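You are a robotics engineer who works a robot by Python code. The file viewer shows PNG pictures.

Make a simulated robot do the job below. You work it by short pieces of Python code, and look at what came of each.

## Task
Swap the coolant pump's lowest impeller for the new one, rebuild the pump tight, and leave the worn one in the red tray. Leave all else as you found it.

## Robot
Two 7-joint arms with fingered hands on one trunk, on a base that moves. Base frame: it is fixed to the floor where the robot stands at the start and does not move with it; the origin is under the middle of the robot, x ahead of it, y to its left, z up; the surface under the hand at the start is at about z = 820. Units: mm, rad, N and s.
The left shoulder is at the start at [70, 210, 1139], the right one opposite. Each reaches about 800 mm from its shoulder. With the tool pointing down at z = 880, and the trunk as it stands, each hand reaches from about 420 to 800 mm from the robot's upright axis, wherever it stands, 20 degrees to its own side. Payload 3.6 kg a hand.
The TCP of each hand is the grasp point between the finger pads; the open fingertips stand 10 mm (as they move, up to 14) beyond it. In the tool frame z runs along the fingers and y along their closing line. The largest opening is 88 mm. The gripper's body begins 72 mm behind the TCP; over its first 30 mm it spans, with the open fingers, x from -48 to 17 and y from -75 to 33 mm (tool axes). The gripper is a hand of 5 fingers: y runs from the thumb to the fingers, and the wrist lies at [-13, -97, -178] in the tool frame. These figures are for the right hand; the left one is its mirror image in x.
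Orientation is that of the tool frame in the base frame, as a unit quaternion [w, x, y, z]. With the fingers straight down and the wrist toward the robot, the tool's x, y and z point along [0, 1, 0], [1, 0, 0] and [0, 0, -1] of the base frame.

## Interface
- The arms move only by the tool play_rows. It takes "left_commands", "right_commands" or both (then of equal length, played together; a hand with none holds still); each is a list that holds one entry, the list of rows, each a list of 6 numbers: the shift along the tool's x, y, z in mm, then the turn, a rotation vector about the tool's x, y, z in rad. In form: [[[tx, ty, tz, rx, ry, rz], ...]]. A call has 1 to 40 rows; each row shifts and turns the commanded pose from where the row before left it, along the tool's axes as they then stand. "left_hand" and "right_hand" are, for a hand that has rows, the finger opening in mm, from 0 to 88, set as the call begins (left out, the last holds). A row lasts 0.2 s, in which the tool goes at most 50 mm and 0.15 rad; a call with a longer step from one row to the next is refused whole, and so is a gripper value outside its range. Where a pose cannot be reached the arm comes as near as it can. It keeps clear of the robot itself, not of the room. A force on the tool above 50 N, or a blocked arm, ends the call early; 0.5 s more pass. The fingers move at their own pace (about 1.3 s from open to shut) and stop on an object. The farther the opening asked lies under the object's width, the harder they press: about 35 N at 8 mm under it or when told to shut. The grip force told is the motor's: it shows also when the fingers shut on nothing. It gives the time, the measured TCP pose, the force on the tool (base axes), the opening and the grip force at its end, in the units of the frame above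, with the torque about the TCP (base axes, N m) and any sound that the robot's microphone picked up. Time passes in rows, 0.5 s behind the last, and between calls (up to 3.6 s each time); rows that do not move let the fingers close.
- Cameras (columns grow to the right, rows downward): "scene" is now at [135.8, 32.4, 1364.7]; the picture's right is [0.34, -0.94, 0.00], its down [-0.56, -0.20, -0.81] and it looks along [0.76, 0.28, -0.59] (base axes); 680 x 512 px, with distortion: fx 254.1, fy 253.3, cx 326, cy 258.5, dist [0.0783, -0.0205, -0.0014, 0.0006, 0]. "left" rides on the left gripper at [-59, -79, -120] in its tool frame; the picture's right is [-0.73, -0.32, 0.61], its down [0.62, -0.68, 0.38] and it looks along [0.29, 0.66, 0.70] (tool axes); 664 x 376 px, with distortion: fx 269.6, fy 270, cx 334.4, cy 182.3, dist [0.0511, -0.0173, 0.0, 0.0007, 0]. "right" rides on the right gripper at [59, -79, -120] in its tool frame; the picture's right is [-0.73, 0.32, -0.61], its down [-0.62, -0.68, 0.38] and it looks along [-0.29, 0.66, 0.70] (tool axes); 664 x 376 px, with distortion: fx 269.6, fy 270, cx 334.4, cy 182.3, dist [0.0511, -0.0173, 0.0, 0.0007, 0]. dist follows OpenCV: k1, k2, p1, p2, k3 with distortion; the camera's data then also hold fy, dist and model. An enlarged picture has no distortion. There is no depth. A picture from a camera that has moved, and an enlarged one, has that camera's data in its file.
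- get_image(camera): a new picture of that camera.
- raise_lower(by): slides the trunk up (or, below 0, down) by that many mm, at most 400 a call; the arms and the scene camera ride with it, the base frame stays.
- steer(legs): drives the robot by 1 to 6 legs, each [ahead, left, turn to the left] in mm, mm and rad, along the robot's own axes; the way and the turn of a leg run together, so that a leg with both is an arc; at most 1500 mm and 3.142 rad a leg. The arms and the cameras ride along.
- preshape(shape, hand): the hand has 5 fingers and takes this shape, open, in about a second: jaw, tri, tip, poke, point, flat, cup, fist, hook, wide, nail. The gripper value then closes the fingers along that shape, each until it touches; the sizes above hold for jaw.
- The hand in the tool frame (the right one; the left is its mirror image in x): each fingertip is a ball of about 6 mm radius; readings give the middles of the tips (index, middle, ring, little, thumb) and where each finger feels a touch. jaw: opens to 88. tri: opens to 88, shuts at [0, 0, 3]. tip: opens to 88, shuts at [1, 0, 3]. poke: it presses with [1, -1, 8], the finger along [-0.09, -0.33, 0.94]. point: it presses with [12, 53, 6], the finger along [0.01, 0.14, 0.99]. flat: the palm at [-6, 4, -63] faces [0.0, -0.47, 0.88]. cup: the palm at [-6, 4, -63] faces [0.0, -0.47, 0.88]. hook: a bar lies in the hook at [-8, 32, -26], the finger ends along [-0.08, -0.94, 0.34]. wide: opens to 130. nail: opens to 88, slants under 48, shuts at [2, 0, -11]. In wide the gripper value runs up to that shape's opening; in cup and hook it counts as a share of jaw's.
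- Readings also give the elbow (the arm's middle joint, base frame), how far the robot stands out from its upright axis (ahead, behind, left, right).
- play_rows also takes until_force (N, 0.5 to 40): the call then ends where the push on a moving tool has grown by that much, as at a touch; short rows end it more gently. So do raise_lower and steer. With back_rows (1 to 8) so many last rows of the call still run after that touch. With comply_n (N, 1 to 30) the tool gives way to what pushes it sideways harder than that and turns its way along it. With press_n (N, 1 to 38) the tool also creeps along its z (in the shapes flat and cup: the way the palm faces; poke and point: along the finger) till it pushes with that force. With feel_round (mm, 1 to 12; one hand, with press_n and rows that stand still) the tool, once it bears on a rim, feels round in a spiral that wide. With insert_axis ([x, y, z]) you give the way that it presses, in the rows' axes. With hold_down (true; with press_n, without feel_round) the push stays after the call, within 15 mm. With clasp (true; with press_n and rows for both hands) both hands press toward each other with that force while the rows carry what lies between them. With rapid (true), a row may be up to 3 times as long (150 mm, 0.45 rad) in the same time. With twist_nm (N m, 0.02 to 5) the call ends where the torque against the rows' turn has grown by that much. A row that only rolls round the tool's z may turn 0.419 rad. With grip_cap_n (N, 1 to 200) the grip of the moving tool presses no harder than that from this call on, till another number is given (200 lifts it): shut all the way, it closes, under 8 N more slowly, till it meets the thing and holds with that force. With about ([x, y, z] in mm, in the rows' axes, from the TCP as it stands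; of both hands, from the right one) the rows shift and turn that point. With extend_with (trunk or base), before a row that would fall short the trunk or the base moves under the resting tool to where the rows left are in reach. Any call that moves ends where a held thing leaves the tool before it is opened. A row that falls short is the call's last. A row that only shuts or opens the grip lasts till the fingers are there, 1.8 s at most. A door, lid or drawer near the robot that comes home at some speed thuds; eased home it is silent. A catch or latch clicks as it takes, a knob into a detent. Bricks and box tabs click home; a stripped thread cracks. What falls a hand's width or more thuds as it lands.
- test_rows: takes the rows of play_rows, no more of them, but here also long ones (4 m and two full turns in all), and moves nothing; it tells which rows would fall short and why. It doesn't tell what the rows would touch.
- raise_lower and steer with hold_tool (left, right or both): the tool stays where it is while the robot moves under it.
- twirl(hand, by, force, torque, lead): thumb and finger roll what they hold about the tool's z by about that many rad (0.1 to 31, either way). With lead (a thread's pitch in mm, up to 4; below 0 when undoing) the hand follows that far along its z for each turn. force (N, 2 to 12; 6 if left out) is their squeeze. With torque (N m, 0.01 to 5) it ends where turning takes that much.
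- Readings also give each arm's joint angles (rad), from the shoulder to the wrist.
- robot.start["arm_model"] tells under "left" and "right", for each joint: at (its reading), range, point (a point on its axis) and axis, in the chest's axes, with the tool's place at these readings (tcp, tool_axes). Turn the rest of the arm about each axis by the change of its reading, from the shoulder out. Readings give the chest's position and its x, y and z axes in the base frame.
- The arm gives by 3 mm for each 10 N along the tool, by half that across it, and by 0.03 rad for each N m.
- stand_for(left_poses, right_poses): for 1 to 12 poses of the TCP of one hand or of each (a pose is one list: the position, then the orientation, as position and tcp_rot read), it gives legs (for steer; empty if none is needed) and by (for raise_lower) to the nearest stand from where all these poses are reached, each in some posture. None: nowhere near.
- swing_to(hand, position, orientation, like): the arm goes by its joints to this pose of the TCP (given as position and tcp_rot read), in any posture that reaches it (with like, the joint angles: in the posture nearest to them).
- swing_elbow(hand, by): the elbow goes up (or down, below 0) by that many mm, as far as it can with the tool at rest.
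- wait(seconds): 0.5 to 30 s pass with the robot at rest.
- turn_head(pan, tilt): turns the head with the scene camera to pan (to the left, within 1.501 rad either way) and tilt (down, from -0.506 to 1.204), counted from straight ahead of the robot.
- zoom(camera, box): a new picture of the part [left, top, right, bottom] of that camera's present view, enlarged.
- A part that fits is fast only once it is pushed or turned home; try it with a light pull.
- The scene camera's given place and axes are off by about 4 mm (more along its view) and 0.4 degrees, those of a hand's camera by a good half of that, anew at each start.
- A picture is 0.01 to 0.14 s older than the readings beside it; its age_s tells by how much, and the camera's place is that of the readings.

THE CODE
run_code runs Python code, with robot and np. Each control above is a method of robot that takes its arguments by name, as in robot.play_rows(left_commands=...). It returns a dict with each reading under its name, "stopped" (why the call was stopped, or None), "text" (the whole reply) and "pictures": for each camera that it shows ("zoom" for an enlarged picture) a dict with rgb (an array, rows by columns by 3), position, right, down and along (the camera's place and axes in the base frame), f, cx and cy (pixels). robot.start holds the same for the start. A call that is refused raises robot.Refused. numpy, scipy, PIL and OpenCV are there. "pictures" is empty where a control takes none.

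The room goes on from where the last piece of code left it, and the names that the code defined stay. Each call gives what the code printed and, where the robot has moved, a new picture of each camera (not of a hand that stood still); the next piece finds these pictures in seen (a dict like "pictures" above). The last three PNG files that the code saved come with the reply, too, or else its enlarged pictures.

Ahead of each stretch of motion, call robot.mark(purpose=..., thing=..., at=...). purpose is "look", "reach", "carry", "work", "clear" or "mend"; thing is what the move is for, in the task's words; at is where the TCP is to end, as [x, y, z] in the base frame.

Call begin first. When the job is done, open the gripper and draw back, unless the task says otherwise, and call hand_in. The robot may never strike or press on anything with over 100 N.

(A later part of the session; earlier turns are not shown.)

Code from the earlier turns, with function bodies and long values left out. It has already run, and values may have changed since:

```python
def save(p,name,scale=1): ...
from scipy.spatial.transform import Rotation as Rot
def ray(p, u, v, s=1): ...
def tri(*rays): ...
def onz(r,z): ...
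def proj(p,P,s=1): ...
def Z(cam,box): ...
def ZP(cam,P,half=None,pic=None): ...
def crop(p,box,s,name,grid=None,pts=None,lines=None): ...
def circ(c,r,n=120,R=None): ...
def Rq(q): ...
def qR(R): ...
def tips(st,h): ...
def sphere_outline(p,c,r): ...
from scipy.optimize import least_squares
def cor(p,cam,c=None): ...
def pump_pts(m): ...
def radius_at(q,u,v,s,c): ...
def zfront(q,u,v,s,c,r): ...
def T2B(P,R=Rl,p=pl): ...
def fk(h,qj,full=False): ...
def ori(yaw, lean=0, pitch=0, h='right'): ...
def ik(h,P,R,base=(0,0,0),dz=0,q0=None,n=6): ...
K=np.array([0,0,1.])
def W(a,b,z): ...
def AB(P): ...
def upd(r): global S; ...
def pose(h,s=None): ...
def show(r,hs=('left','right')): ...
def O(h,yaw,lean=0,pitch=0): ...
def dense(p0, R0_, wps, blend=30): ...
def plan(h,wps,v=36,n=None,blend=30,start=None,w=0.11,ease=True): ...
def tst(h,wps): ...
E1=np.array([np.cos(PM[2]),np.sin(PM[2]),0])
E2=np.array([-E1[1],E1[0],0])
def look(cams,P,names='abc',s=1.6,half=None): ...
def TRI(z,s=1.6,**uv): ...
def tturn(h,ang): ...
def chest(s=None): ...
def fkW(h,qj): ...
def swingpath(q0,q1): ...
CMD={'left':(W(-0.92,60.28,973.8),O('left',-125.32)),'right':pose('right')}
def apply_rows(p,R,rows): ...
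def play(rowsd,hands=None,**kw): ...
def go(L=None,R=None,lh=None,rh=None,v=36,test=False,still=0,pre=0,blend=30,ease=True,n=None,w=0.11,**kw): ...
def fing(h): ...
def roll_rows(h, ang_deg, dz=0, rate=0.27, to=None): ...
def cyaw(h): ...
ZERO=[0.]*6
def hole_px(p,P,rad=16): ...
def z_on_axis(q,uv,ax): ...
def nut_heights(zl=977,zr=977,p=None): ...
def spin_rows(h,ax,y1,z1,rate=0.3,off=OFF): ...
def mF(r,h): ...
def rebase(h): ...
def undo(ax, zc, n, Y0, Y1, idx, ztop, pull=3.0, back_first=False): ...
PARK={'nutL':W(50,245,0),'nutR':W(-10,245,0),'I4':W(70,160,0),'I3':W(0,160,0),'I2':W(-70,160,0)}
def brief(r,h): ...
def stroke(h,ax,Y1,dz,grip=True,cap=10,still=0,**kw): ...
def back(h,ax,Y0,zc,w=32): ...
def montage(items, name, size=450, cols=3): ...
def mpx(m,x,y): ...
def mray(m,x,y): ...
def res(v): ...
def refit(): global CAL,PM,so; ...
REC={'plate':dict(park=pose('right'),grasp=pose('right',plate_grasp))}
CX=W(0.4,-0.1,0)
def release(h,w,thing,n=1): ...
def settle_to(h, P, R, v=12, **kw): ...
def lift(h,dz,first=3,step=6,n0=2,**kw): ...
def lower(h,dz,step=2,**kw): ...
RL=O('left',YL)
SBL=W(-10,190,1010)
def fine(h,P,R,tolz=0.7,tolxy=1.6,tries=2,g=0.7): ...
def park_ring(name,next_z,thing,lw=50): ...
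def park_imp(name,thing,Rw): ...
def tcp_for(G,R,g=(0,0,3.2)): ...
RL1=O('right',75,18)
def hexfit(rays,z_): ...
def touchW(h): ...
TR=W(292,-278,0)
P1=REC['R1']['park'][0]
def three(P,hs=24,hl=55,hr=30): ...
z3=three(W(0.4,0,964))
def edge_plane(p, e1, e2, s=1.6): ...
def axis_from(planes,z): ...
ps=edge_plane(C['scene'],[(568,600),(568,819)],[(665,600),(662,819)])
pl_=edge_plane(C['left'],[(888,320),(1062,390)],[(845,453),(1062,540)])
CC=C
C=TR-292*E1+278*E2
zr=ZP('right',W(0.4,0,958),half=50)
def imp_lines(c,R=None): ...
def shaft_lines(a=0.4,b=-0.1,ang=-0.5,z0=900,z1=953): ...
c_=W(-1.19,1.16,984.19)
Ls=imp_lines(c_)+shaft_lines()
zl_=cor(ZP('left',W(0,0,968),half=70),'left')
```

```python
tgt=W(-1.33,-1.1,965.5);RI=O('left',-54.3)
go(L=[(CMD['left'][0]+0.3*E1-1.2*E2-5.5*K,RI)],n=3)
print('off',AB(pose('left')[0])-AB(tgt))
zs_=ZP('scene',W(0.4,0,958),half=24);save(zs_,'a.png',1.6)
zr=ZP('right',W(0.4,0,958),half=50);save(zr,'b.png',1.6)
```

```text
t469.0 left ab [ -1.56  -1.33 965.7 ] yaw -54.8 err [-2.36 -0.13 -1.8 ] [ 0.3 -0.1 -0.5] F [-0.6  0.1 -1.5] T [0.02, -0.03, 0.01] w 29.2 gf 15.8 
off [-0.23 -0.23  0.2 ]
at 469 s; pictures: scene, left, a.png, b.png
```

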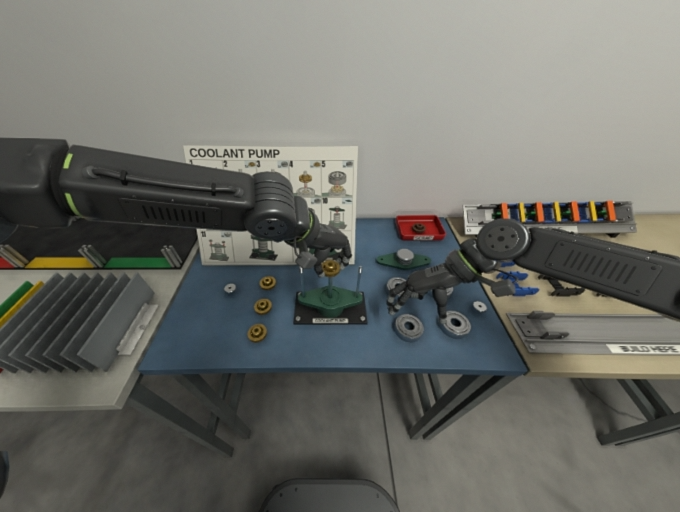

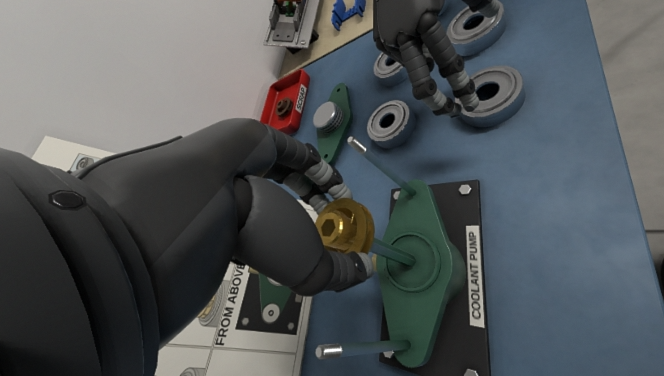

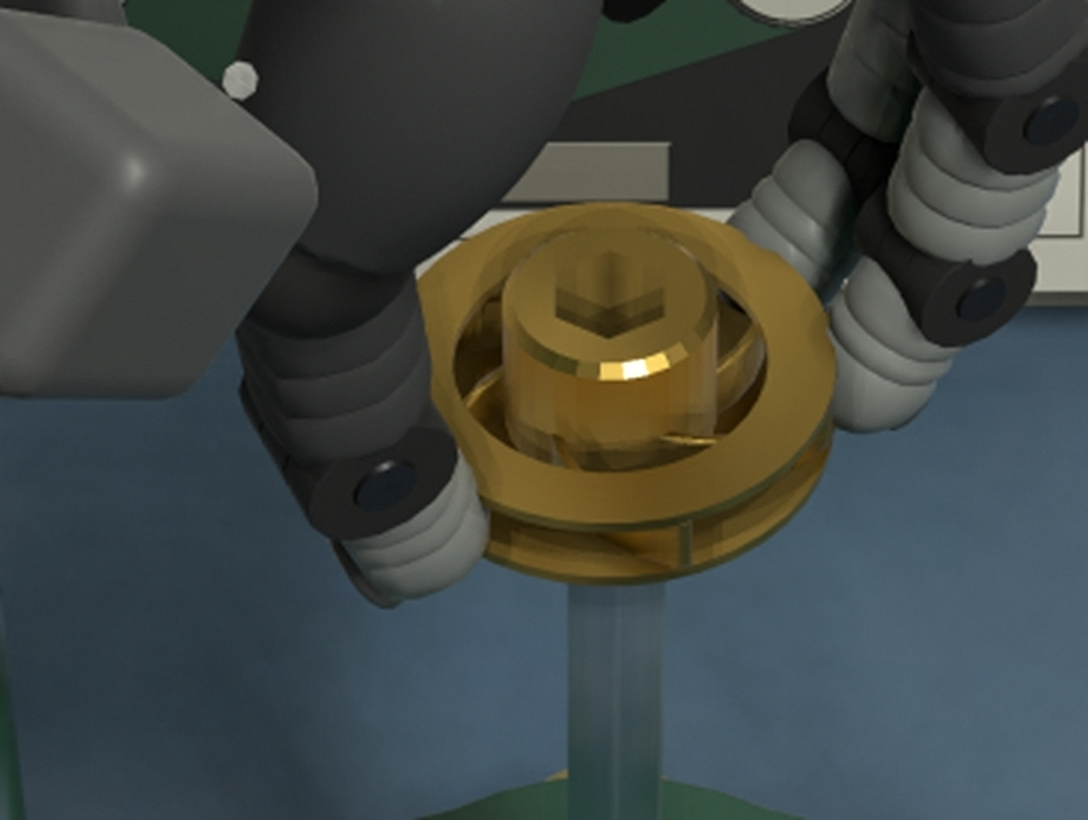

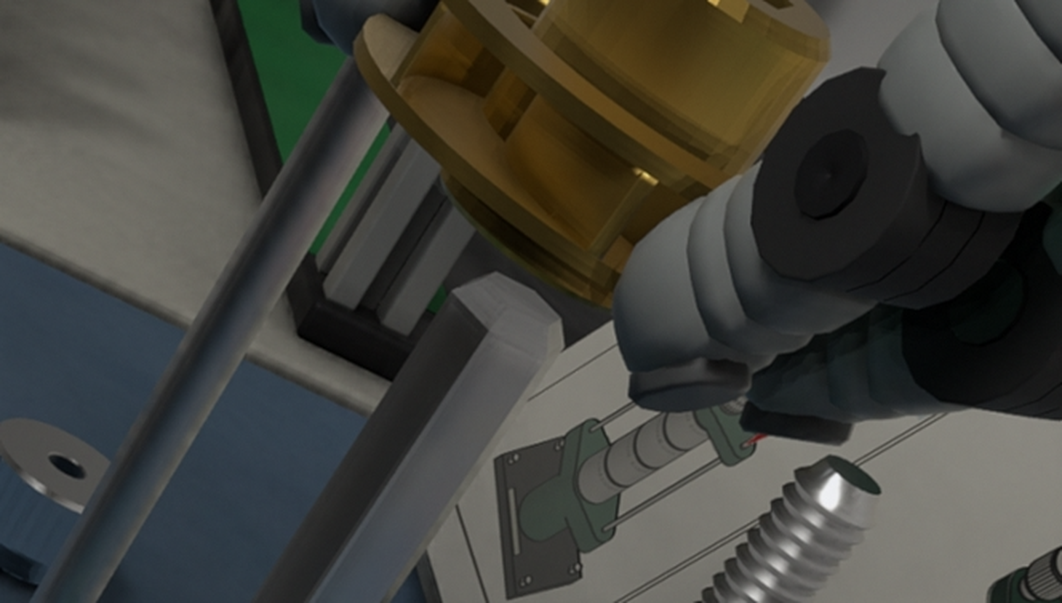

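```python
R_=CMD['left'][1]
rows=[np.r_[R_.T@(-0.3*E2-1.0*K),0,0,0]]*2+[np.r_[R_.T@(-1.3*K),0,0,0]]*5+[np.r_[R_.T@(-2.5*K),0,0,0]]*6
r=play({'left':rows},comply_n=1.5,until_force=5)
fing('left')
zs_=ZP('scene',W(0.4,0,950),half=24);save(zs_,'a.png',1.6)
zr=ZP('right',W(0.4,0,950),half=50);save(zr,'b.png',1.6)
```

```text
t472.0 left ab [ -1.27  -2.08 942.3 ] yaw -54.3 err [0. 0. 0.] [0. 0. 0.] F [-0.6 -1.2 -0.1] T [-0.01, -0.02, 0.01] w 28.7 gf 15.7 
  tips [[-8.5, 19.9, 2.6], [7.8, 22.2, 3.9], [21.3, -3.8, -55.7], [31.1, -5.0, -59.7], [0.9, -22.6, 2.5]] touch [[-6.3, 16.9, 3.8], [7.2, 19.3, 4.3], None, None, [2.2, -19.4, 2.2]]
at 472 s; pictures: scene, left, a.png, b.png
```

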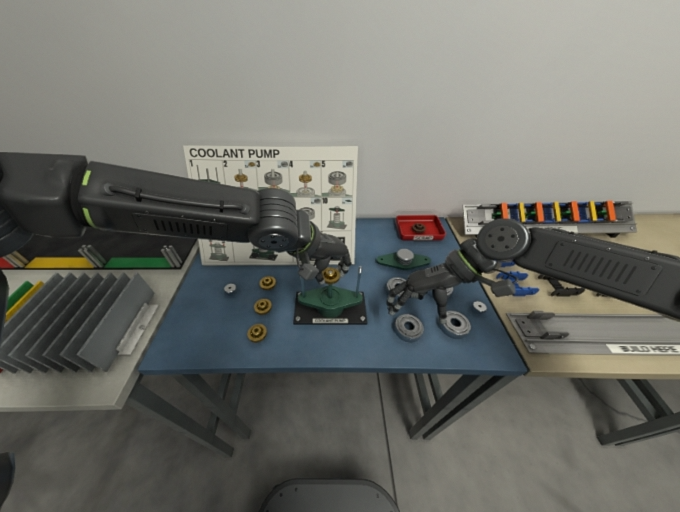

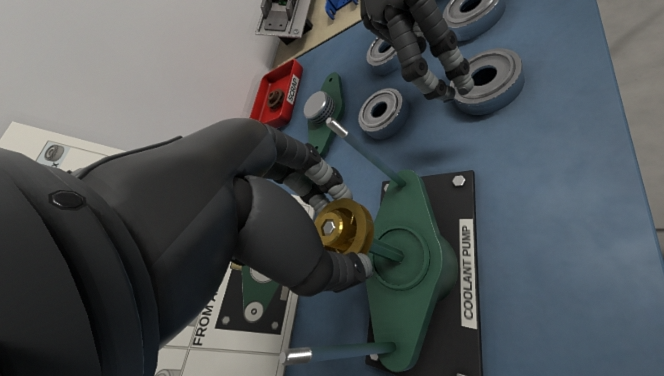

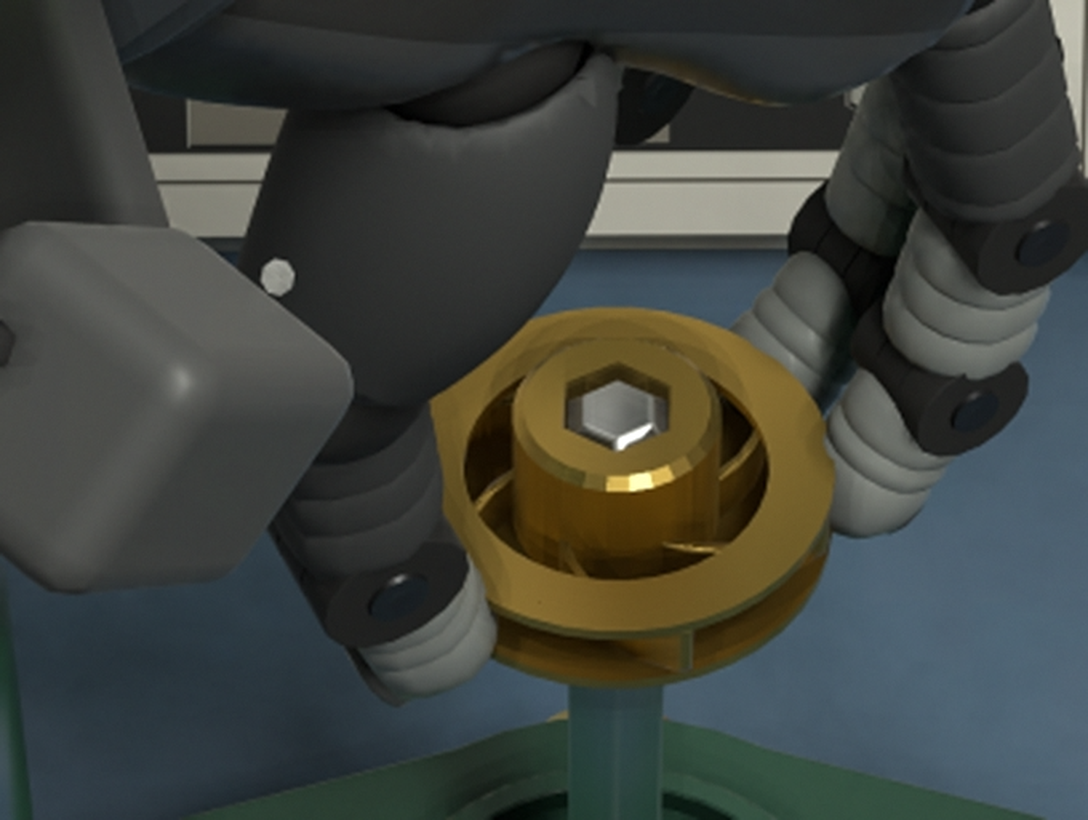

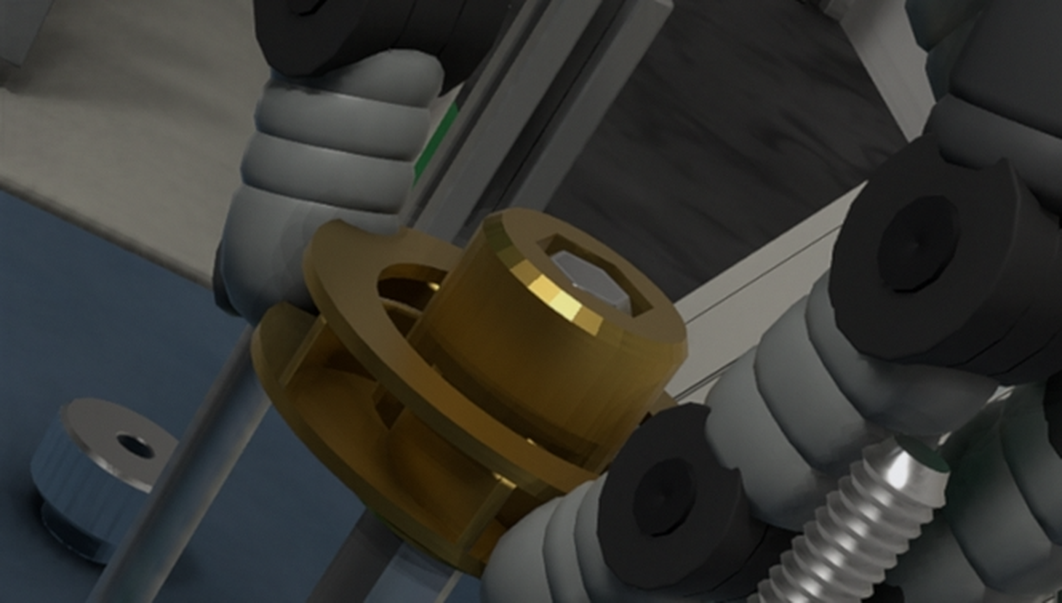

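```python
r=lower('left',47,step=3.4,comply_n=1.5,until_force=5)
fing('left')
zs_=ZP('scene',W(0.4,0,890),half=34);save(zs_,'a.png',1.6)
zr=ZP('right',W(0.4,0,920),half=90);save(zr,'b.png',1.6)
```

```text
t475.2 left ab [ -0.03  -0.55 894.4 ] yaw -54.3 err [0. 0. 0.] [0. 0. 0.] F [-0.2 -1.4 -1.1] T [0.0, -0.02, 0.03] w 28.6 gf 16.1 
  tips [[-8.5, 19.9, 2.6], [7.8, 22.2, 3.9], [21.3, -3.8, -55.7], [31.1, -5.0, -59.7], [0.9, -22.6, 2.5]] touch [[-5.9, 17.9, 3.1], [7.2, 18.7, 3.5], None, None, [1.1, -18.6, 3.5]]
at 475 s; pictures: scene, left, a.png, b.png
```

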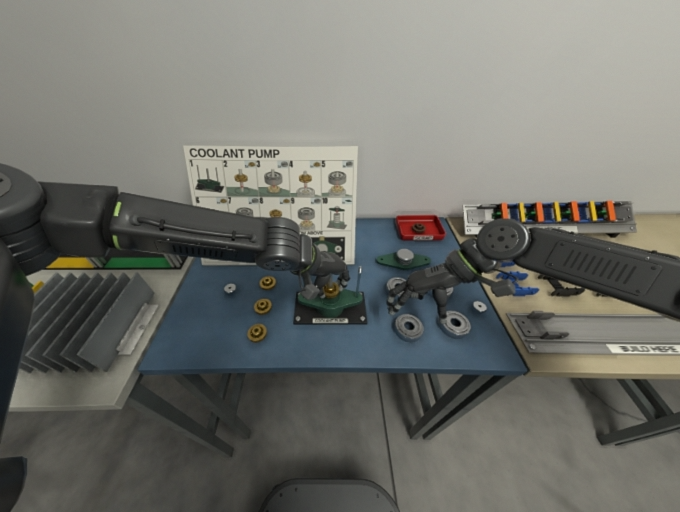

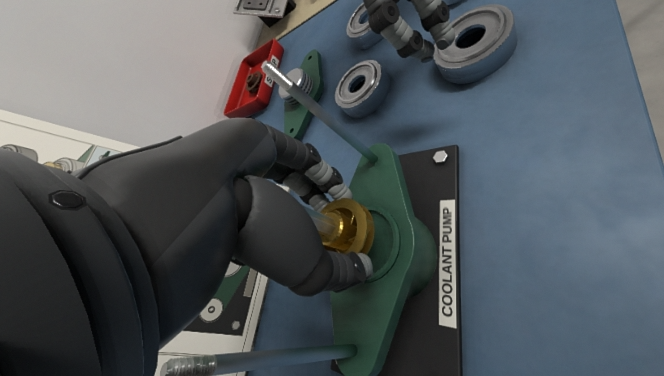

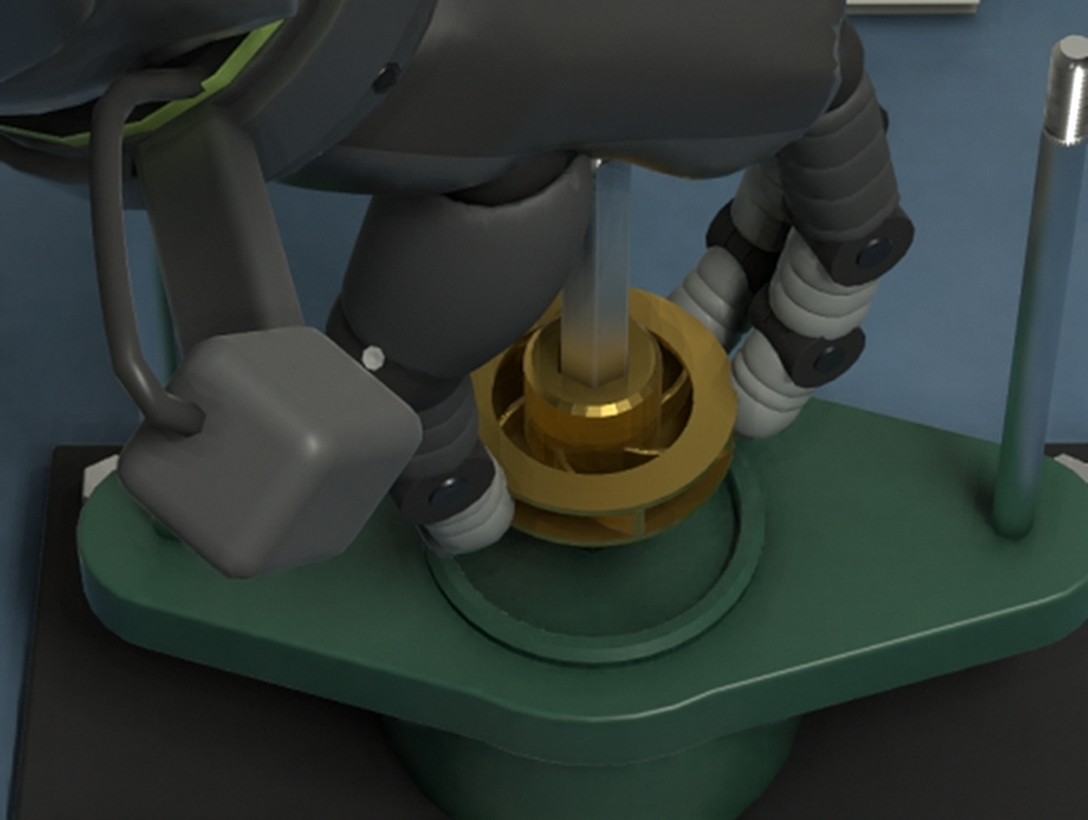

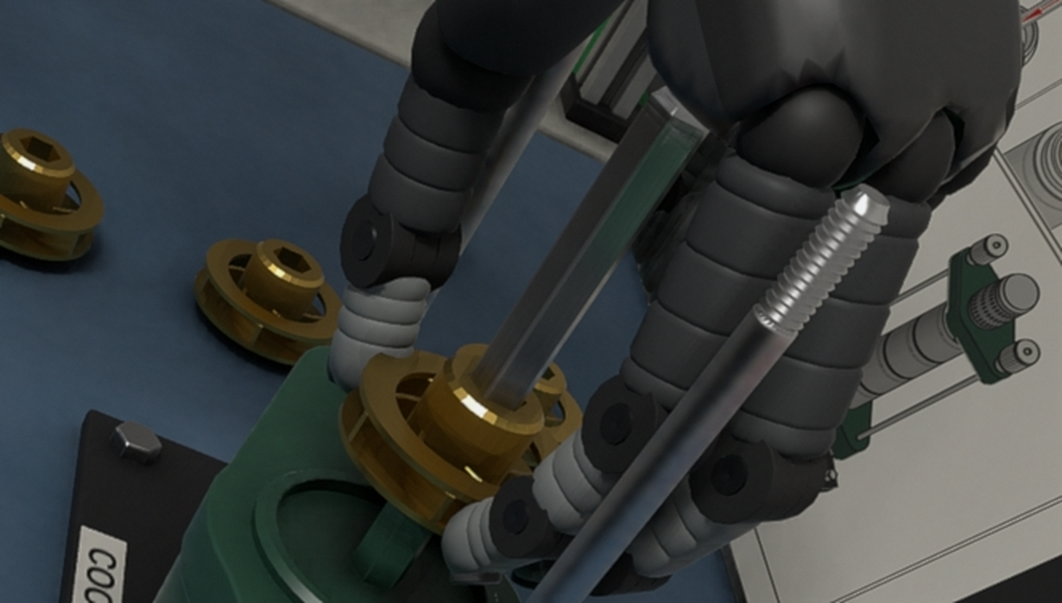

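```python
release('left',48,'new impeller')
CMD['left']=(CMD['left'][0],O('left',round(cyaw('left'),1)))
P2=REC['I2']['park'][0].copy();P2[2]=0
robot.mark(purpose='reach',thing='ring 1',at=P1.tolist())
Lw=[(W(0,0,998),RL,14),(W(-35,120,1000),RL,45),(P2+900*K,RL,35),(P2+853*K,RL)]
Rw=[(P1+12*K,RL1,5),(P1+1.0*K,RL1)]
go(Lw,Rw,rh=70,v=30)
zs_=ZP('scene',W(0,0,880),half=28);save(zs_,'a.png',1.6)
zl_=ZP('left',P2+835*K,half=70);save(zl_,'b.png',1.6)
zr=ZP('right',P1,half=130);save(zr,'c.png',1.6)
print(AB(P1))
```

```text
t476.8 left ab [  0.02  -0.25 894.6 ] yaw -54.3 err [0.04 0.3  0.2 ] [0. 0. 0.] F [ 0.  -0.5 -0.2] T [0.02, -0.02, 0.03] w 48.3 gf 0.0 
t481.3 left ab [-68.96 157.74 853.4 ] yaw -55.3 err [ 0.13 -1.13  0.4 ] [ 0.3 -0.2 -0.3] F [-0.6  0.7 -0.2] T [-0.02, -0.01, 0.01] w 48.3 gf 0.0 
t481.3 right ab [ -55.54 -173.66  841.7 ] yaw 75.0 err [ 0.92 -0.64  0.3 ] [ 0.1 -0.1  0. ] F [-0.5 -0.5  0.1] T [0.01, 0.01, -0.02] w 72.6 gf 0.1 
[ -56.45 -173.02  840.4 ]
at 481 s; pictures: scene, right, left, a.png, b.png, c.png
```

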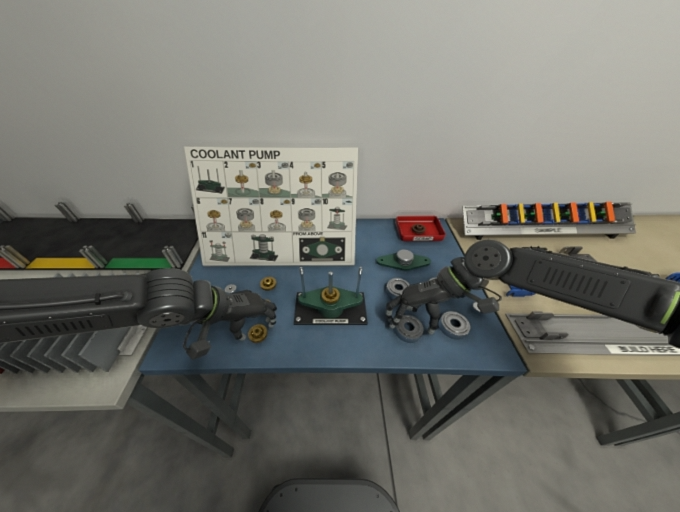

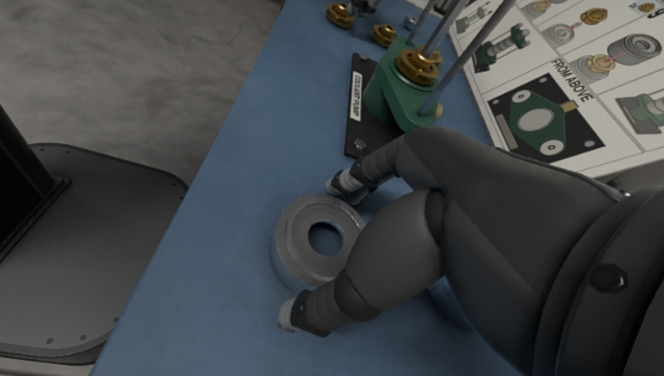

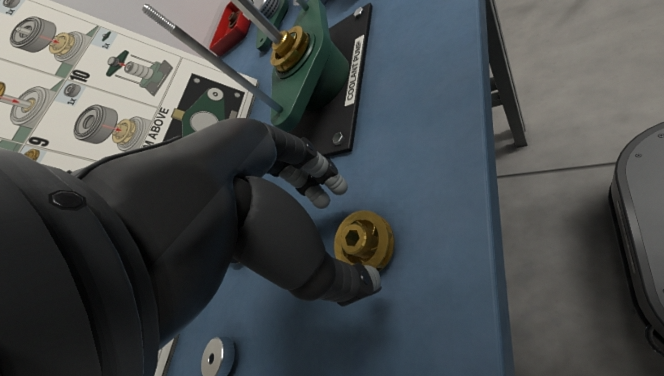

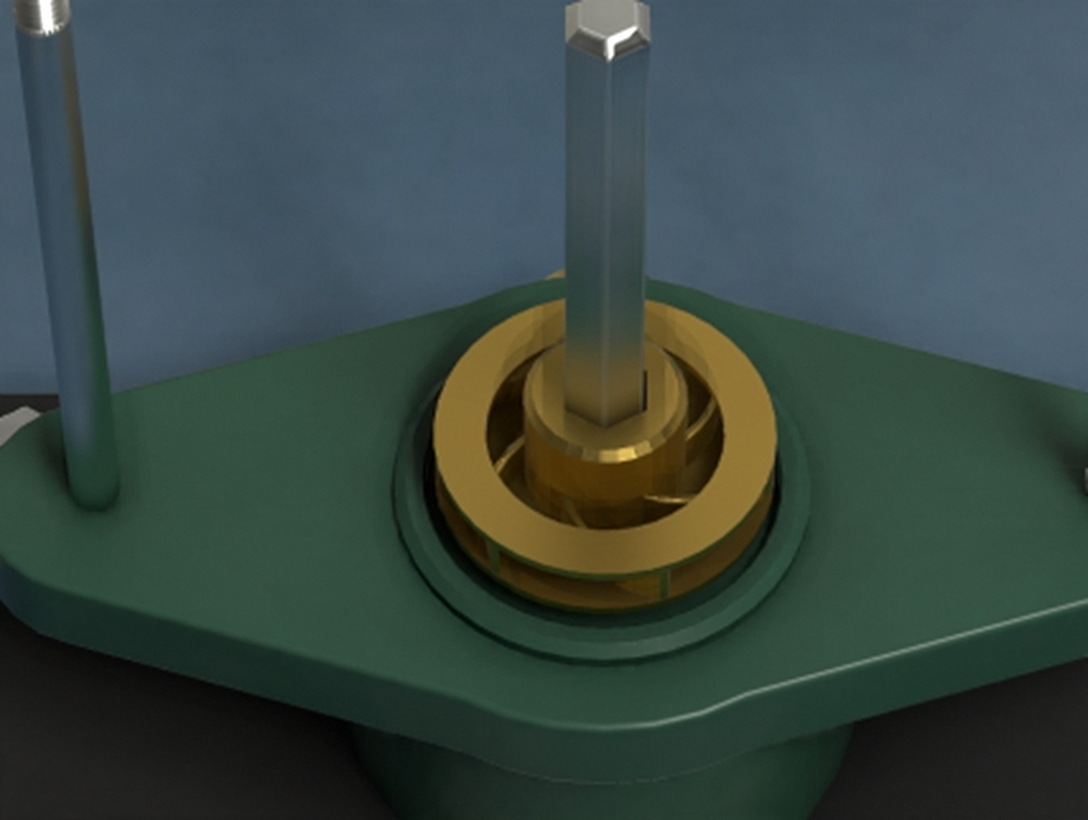

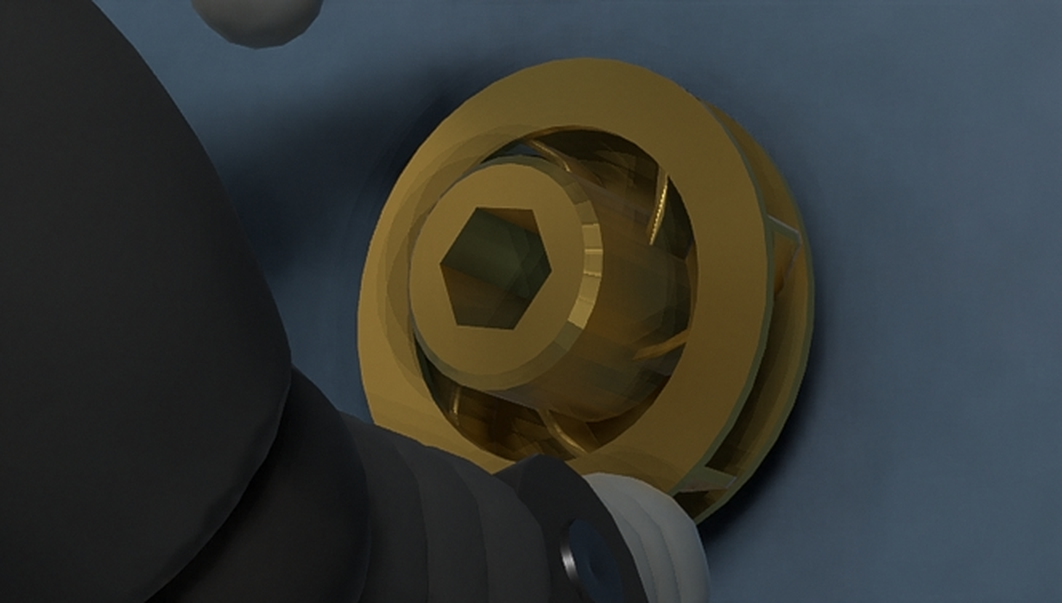

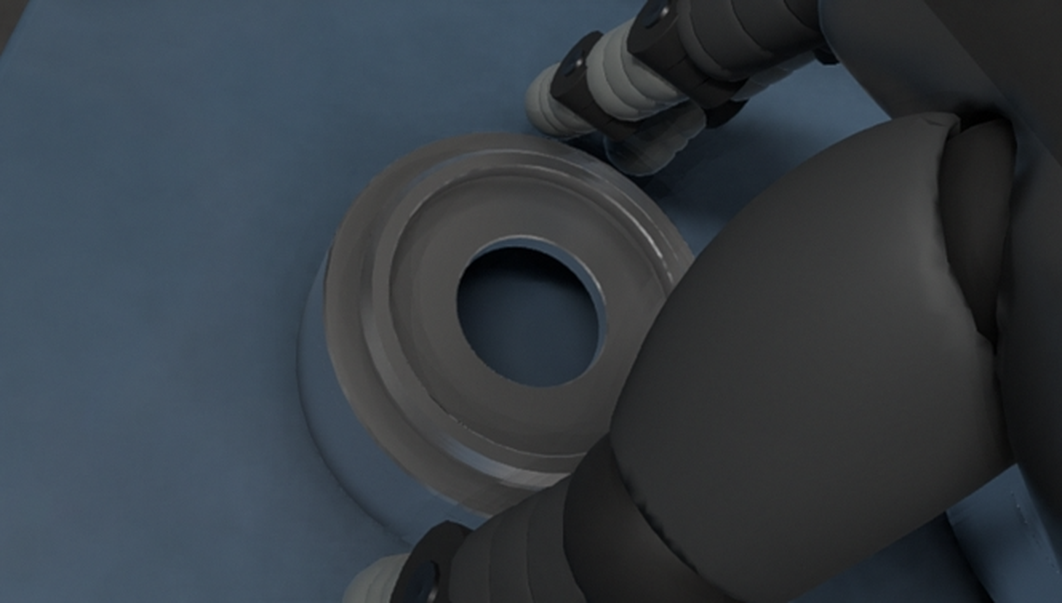

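```python
pc=cor(zl_,'left')
hx=hexfit([ray(pc,*u,1.6) for u in [(476,207),(533,209),(551,270),(515,330),(457,325),(440,265)]],842.3);print(hx)
R_=CMD['right'][1]
r=play({'right':[np.r_[R_.T@(-1.5*K-0.7*E1+0.5*E2),0,0,0]]+[ZERO]*2},{'right':0},grip_cap_n=15)
fing('right');REC['R1']['pick']=pose('right')
robot.mark(purpose='carry',thing='ring 1',at=REC['R1']['grasp'][0].tolist())
rebase('right')
r=lift('right',14,first=3,step=8,n0=2)
fing('right')
zr=Z('right',[200,120,400,376]);save(zr,'a.png',1.6)
save(REC['R1']['pic'],'b.png',1.6)
```

```text
(array([-69.75, 159.94, 842.3 ]), np.float64(-2.227160023975565), np.float64(5.485795152792881))
t483.2 right ab [ -57.16 -173.72  841.4 ] yaw 75.0 err [-0.01 -1.2   1.5 ] [ 0.1 -0.3  0. ] F [-0.1 -0.4  0.5] T [-0.04, 0.01, 0.01] w 55.2 gf 15.0 
  tips [[6.6, 35.7, 6.9], [-6.7, 35.5, 2.5], [-20.1, -6.1, -52.9], [-30.2, -6.2, -58.1], [1.0, -27.9, 3.2]] touch [[4.9, 30.7, 3.1], [-6.6, 31.7, 2.6], None, None, [0.0, -24.9, 2.7]]
t484.3 right ab [ -56.85 -171.64  854.2 ] yaw 75.0 err [ 0.31  2.08 -1.2 ] [ 0.1 -0.3  0. ] F [ 0.3 -1.3 -2. ] T [0.0, 0.01, -0.01] w 54.4 gf 14.6 
  tips [[6.6, 35.7, 6.9], [-6.7, 35.5, 2.5], [-20.7, -4.3, -55.2], [-30.9, -3.8, -59.5], [0.2, -28.0, 1.8]] touch [[5.3, 31.5, 4.8], [-7.6, 31.7, 3.6], None, None, [-0.7, -24.1, 3.4]]
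at 484 s; pictures: scene, right, a.png, b.png
```

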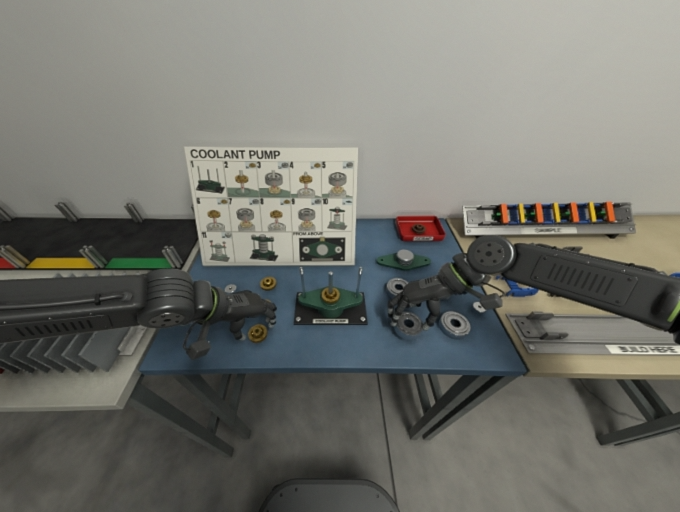

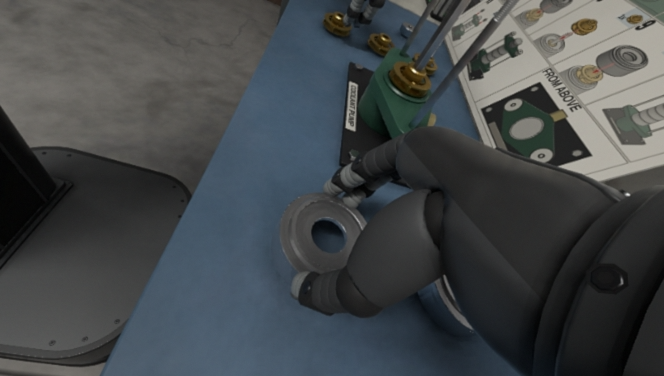

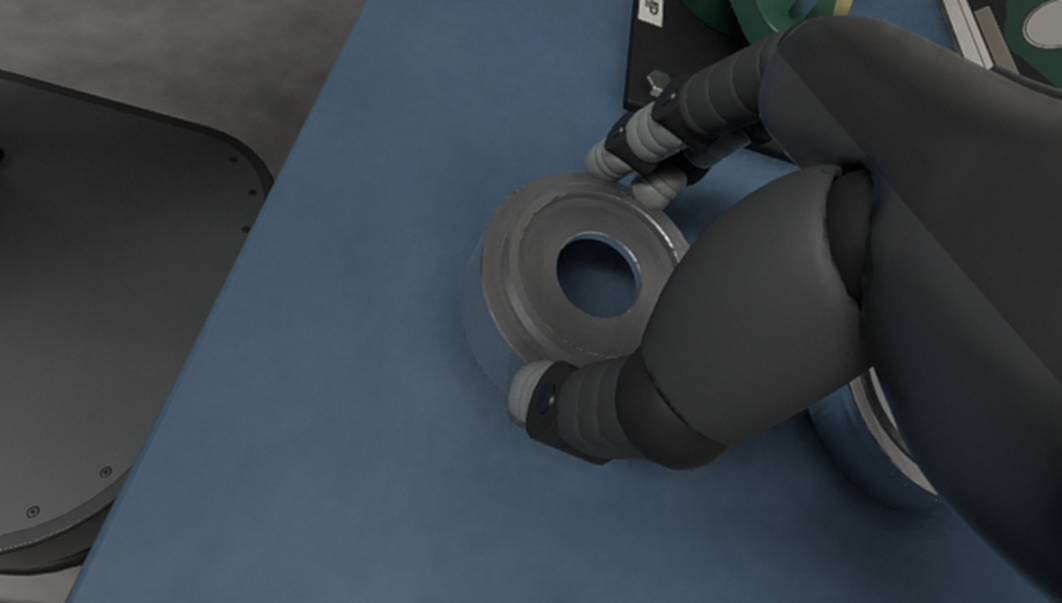

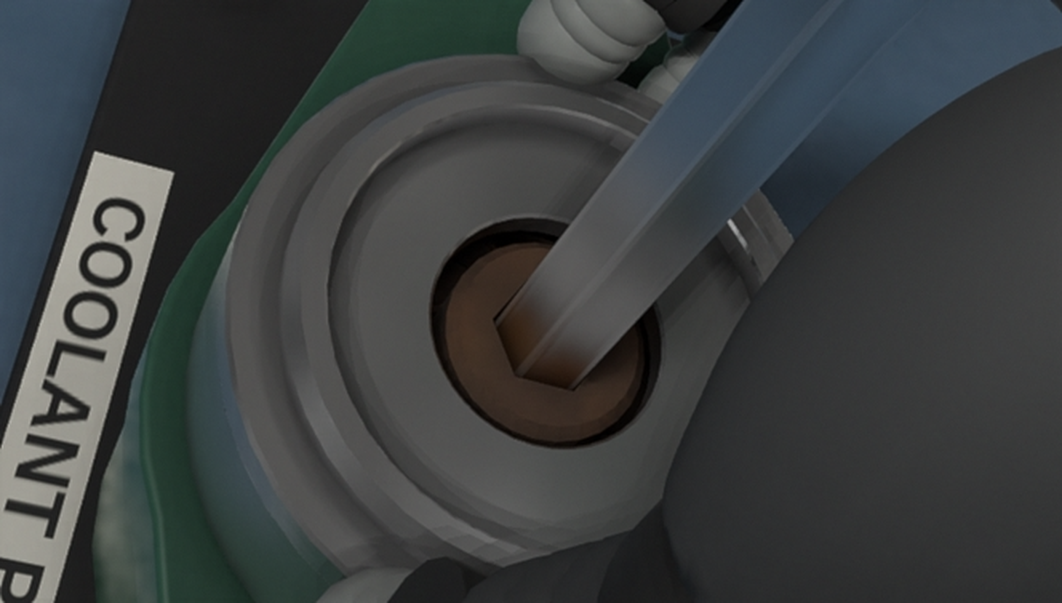

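```python
G1=REC['R1']['grasp'][0];g0=G1*np.array([1,1,0])
Rw=[(P1+120*K,RL1,40),(W(-20,-90,1005),RL1,40),(g0+1005*K,RL1,14),(g0+930*K,RL1,5),(g0+899*K,RL1)]
Lw=[(W(-69.6,160.4,834),RL)]
t=go(Lw,Rw,v=26,test=True)
if 'fall short' not in t['text']: r=go(Lw,Rw,v=26,still=1)
fing('right')
def ring_lines(c,R=None):
    # c: centre of the ring's top face
    R=np.eye(3) if R is None else R
    return [(circ(c+R@(dz*K),r_,300,R),col) for dz,r_,col in [(0,28.5,'red'),(-20,28.5,'cyan'),(0,11,'lime')]]
def show3(P,Ls,hs=30,hl=60,hr=100,cams=('scene','left','right')):
    z={}
    for nm,c,h_ in zip('abc',cams,[dict(scene=hs,left=hl,right=hr)[c] for c in cams]):
        z[c]=cor(ZP(c,P,half=h_),c);H_,W_=z[c]['rgb'].shape[:2];crop(z[c],(0,0,W_,H_),1.6,nm+'.png',lines=Ls)
    return z
zt_=pose('right')[0][2]+1.5
z3=show3(W(0.4,-0.1,892),ring_lines(W(0.4,-0.1,zt_))+shaft_lines(z0=905))
```

```text
17 every row is in reach
left 
t488.6 left ab [-69.78 158.97 834.6 ] yaw -55.3 err [-0.18 -1.43  0.6 ] [ 0.3 -0.2 -0.3] F [-0.6 -0.2  0.5] T [0.04, -0.01, 0.01] w 48.3 gf 0.0 
t488.6 right ab [  0.98   1.43 899.1 ] yaw 74.9 err [1.06 2.37 0.1 ] [-0.  -0.1 -0.1] F [-0.6 -1.  -1. ] T [-0.02, -0.01, -0.02] w 54.1 gf 14.5 
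  tips [[7.4, 34.6, 5.1], [-6.7, 35.5, 2.5], [-20.7, -4.3, -55.2], [-30.9, -3.8, -59.5], [0.0, -26.9, 3.0]] touch [[4.9, 30.8, 5.0], [-7.5, 31.7, 4.4], None, None, [0.2, -23.3, 3.0]]
at 489 s; pictures: scene, right, left, a.png, b.png, c.png
```

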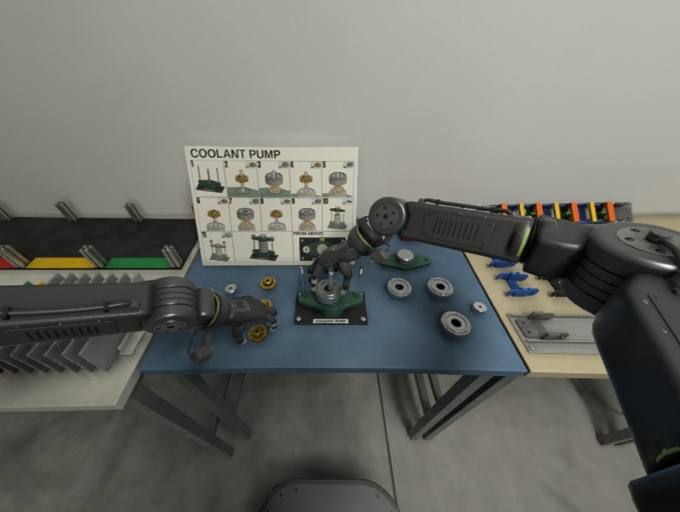

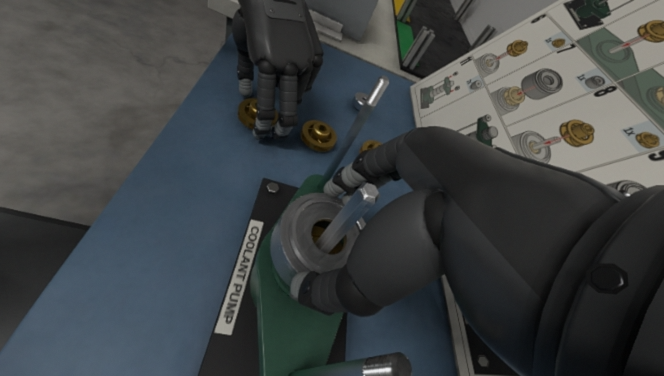

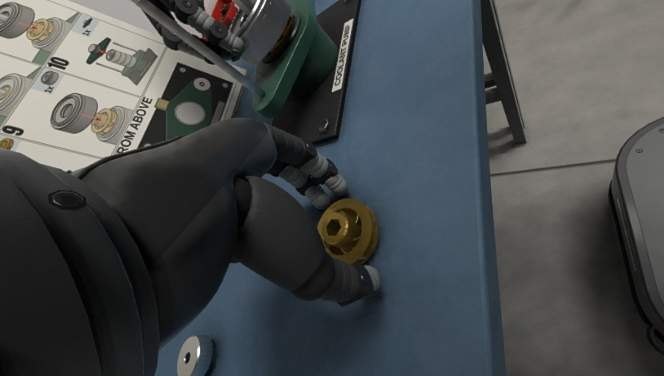

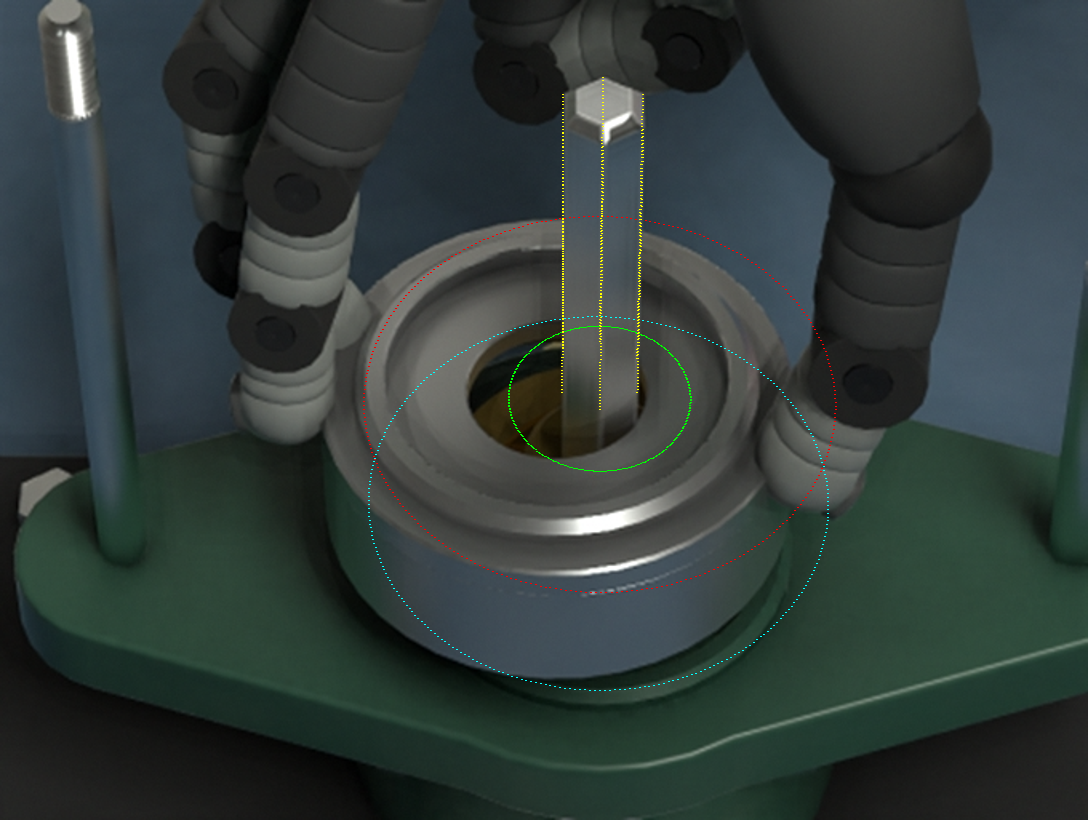

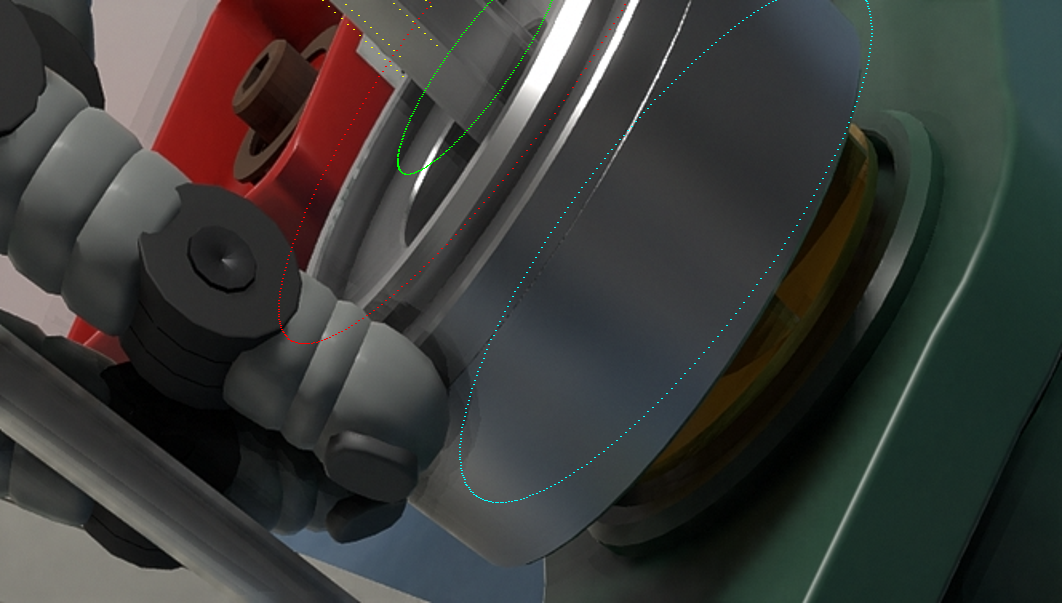

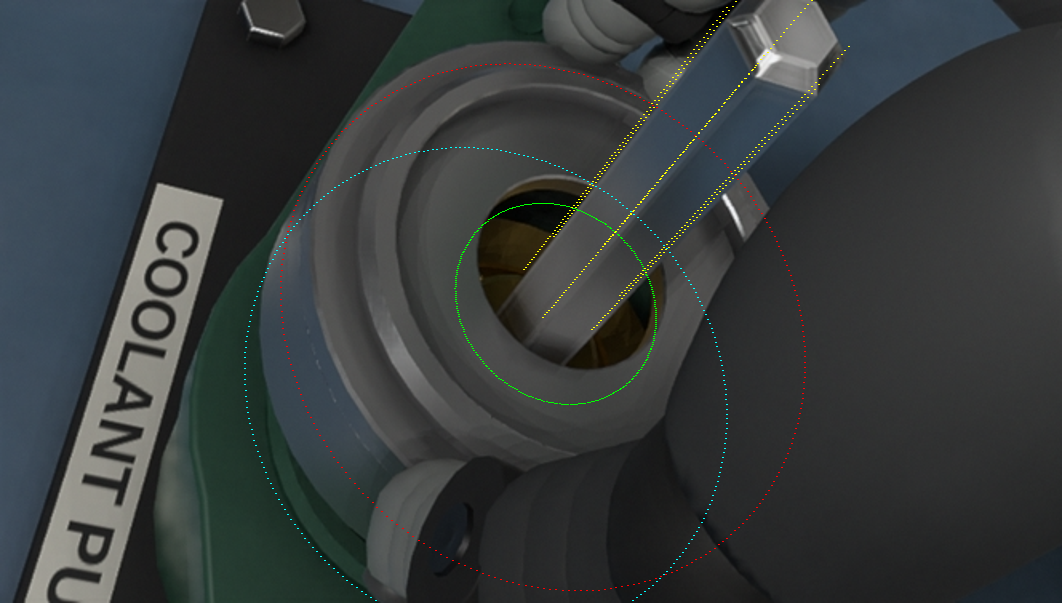

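```python
def cfit(obs,c0,tilt=True,free=None,w_t=1.0):
    # obs: (pic, pixel list, r, dz); free: index of obs entries with a common free dz
    def model(x):
        return c0+x[:3],Rot.from_rotvec(np.radians(x[3]*E1+x[4]*E2)).as_matrix()
    def f(x):
        c,R=model(x);out=[]
        for k,(p_,uv,r_,dz) in enumerate(obs):
            q=proj(p_,circ(c+R@((dz+(x[5] if free and k in free else 0))*K),r_,1500,R),1.6)
            sc_=np.linalg.norm(c-p_['position'])/p_['f']/1.6
            out+=[np.min(np.linalg.norm(q-np.array(u),axis=1))*sc_ for u in uv]
        return np.r_[out,x[3:5]*(0.1*w_t if tilt else 10),x[5]*0.05]
    s=least_squares(f,np.zeros(6),diff_step=None,x_scale=1,loss='soft_l1',f_scale=0.3,jac=lambda x:np.array([(f(x+0.05*e)-f(x-0.05*e))/0.1 for e in np.eye(6)]).T)
    c,R=model(s.x);print('centre',AB(c),'tilt about a,b',s.x[3:5].round(1),'dz',s.x[5].round(1),'rms',s.fun.std().round(2),'bottom',AB(c-20*R@K));return c,R
obs=[(z3['scene'],[(335,545),(380,610),(450,657),(550,678),(650,660),(730,612)],28.5,-20),
     (z3['left'],[(520,566),(600,525),(700,408),(780,290),(850,120)],28.5,-20),
     (z3['right'],[(262,340),(300,452),(360,530)],28.5,-20),
     (z3['scene'],[(469,400),(490,437),(550,460),(646,400),(490,348)],11,0),
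     (z3['right'],[(478,250),(503,192),(550,174),(520,340),(590,369),(648,345),(665,290)],11,0)]
c_,R_=cfit(obs,W(2.5,5.2,900),free=[3,4])
z3=show3(W(0.4,-0.1,892),ring_lines(c_,R_)+[(circ(W(0.4,-0.1,868.5),24.5,300),'yellow')])
```

```text
centre [  2.81   5.05 898.87] tilt about a,b [-1.6  1.9] dz -0.2 rms 0.24 bottom [  2.13   4.49 878.89]
at 489 s; pictures: a.png, b.png, c.png
```

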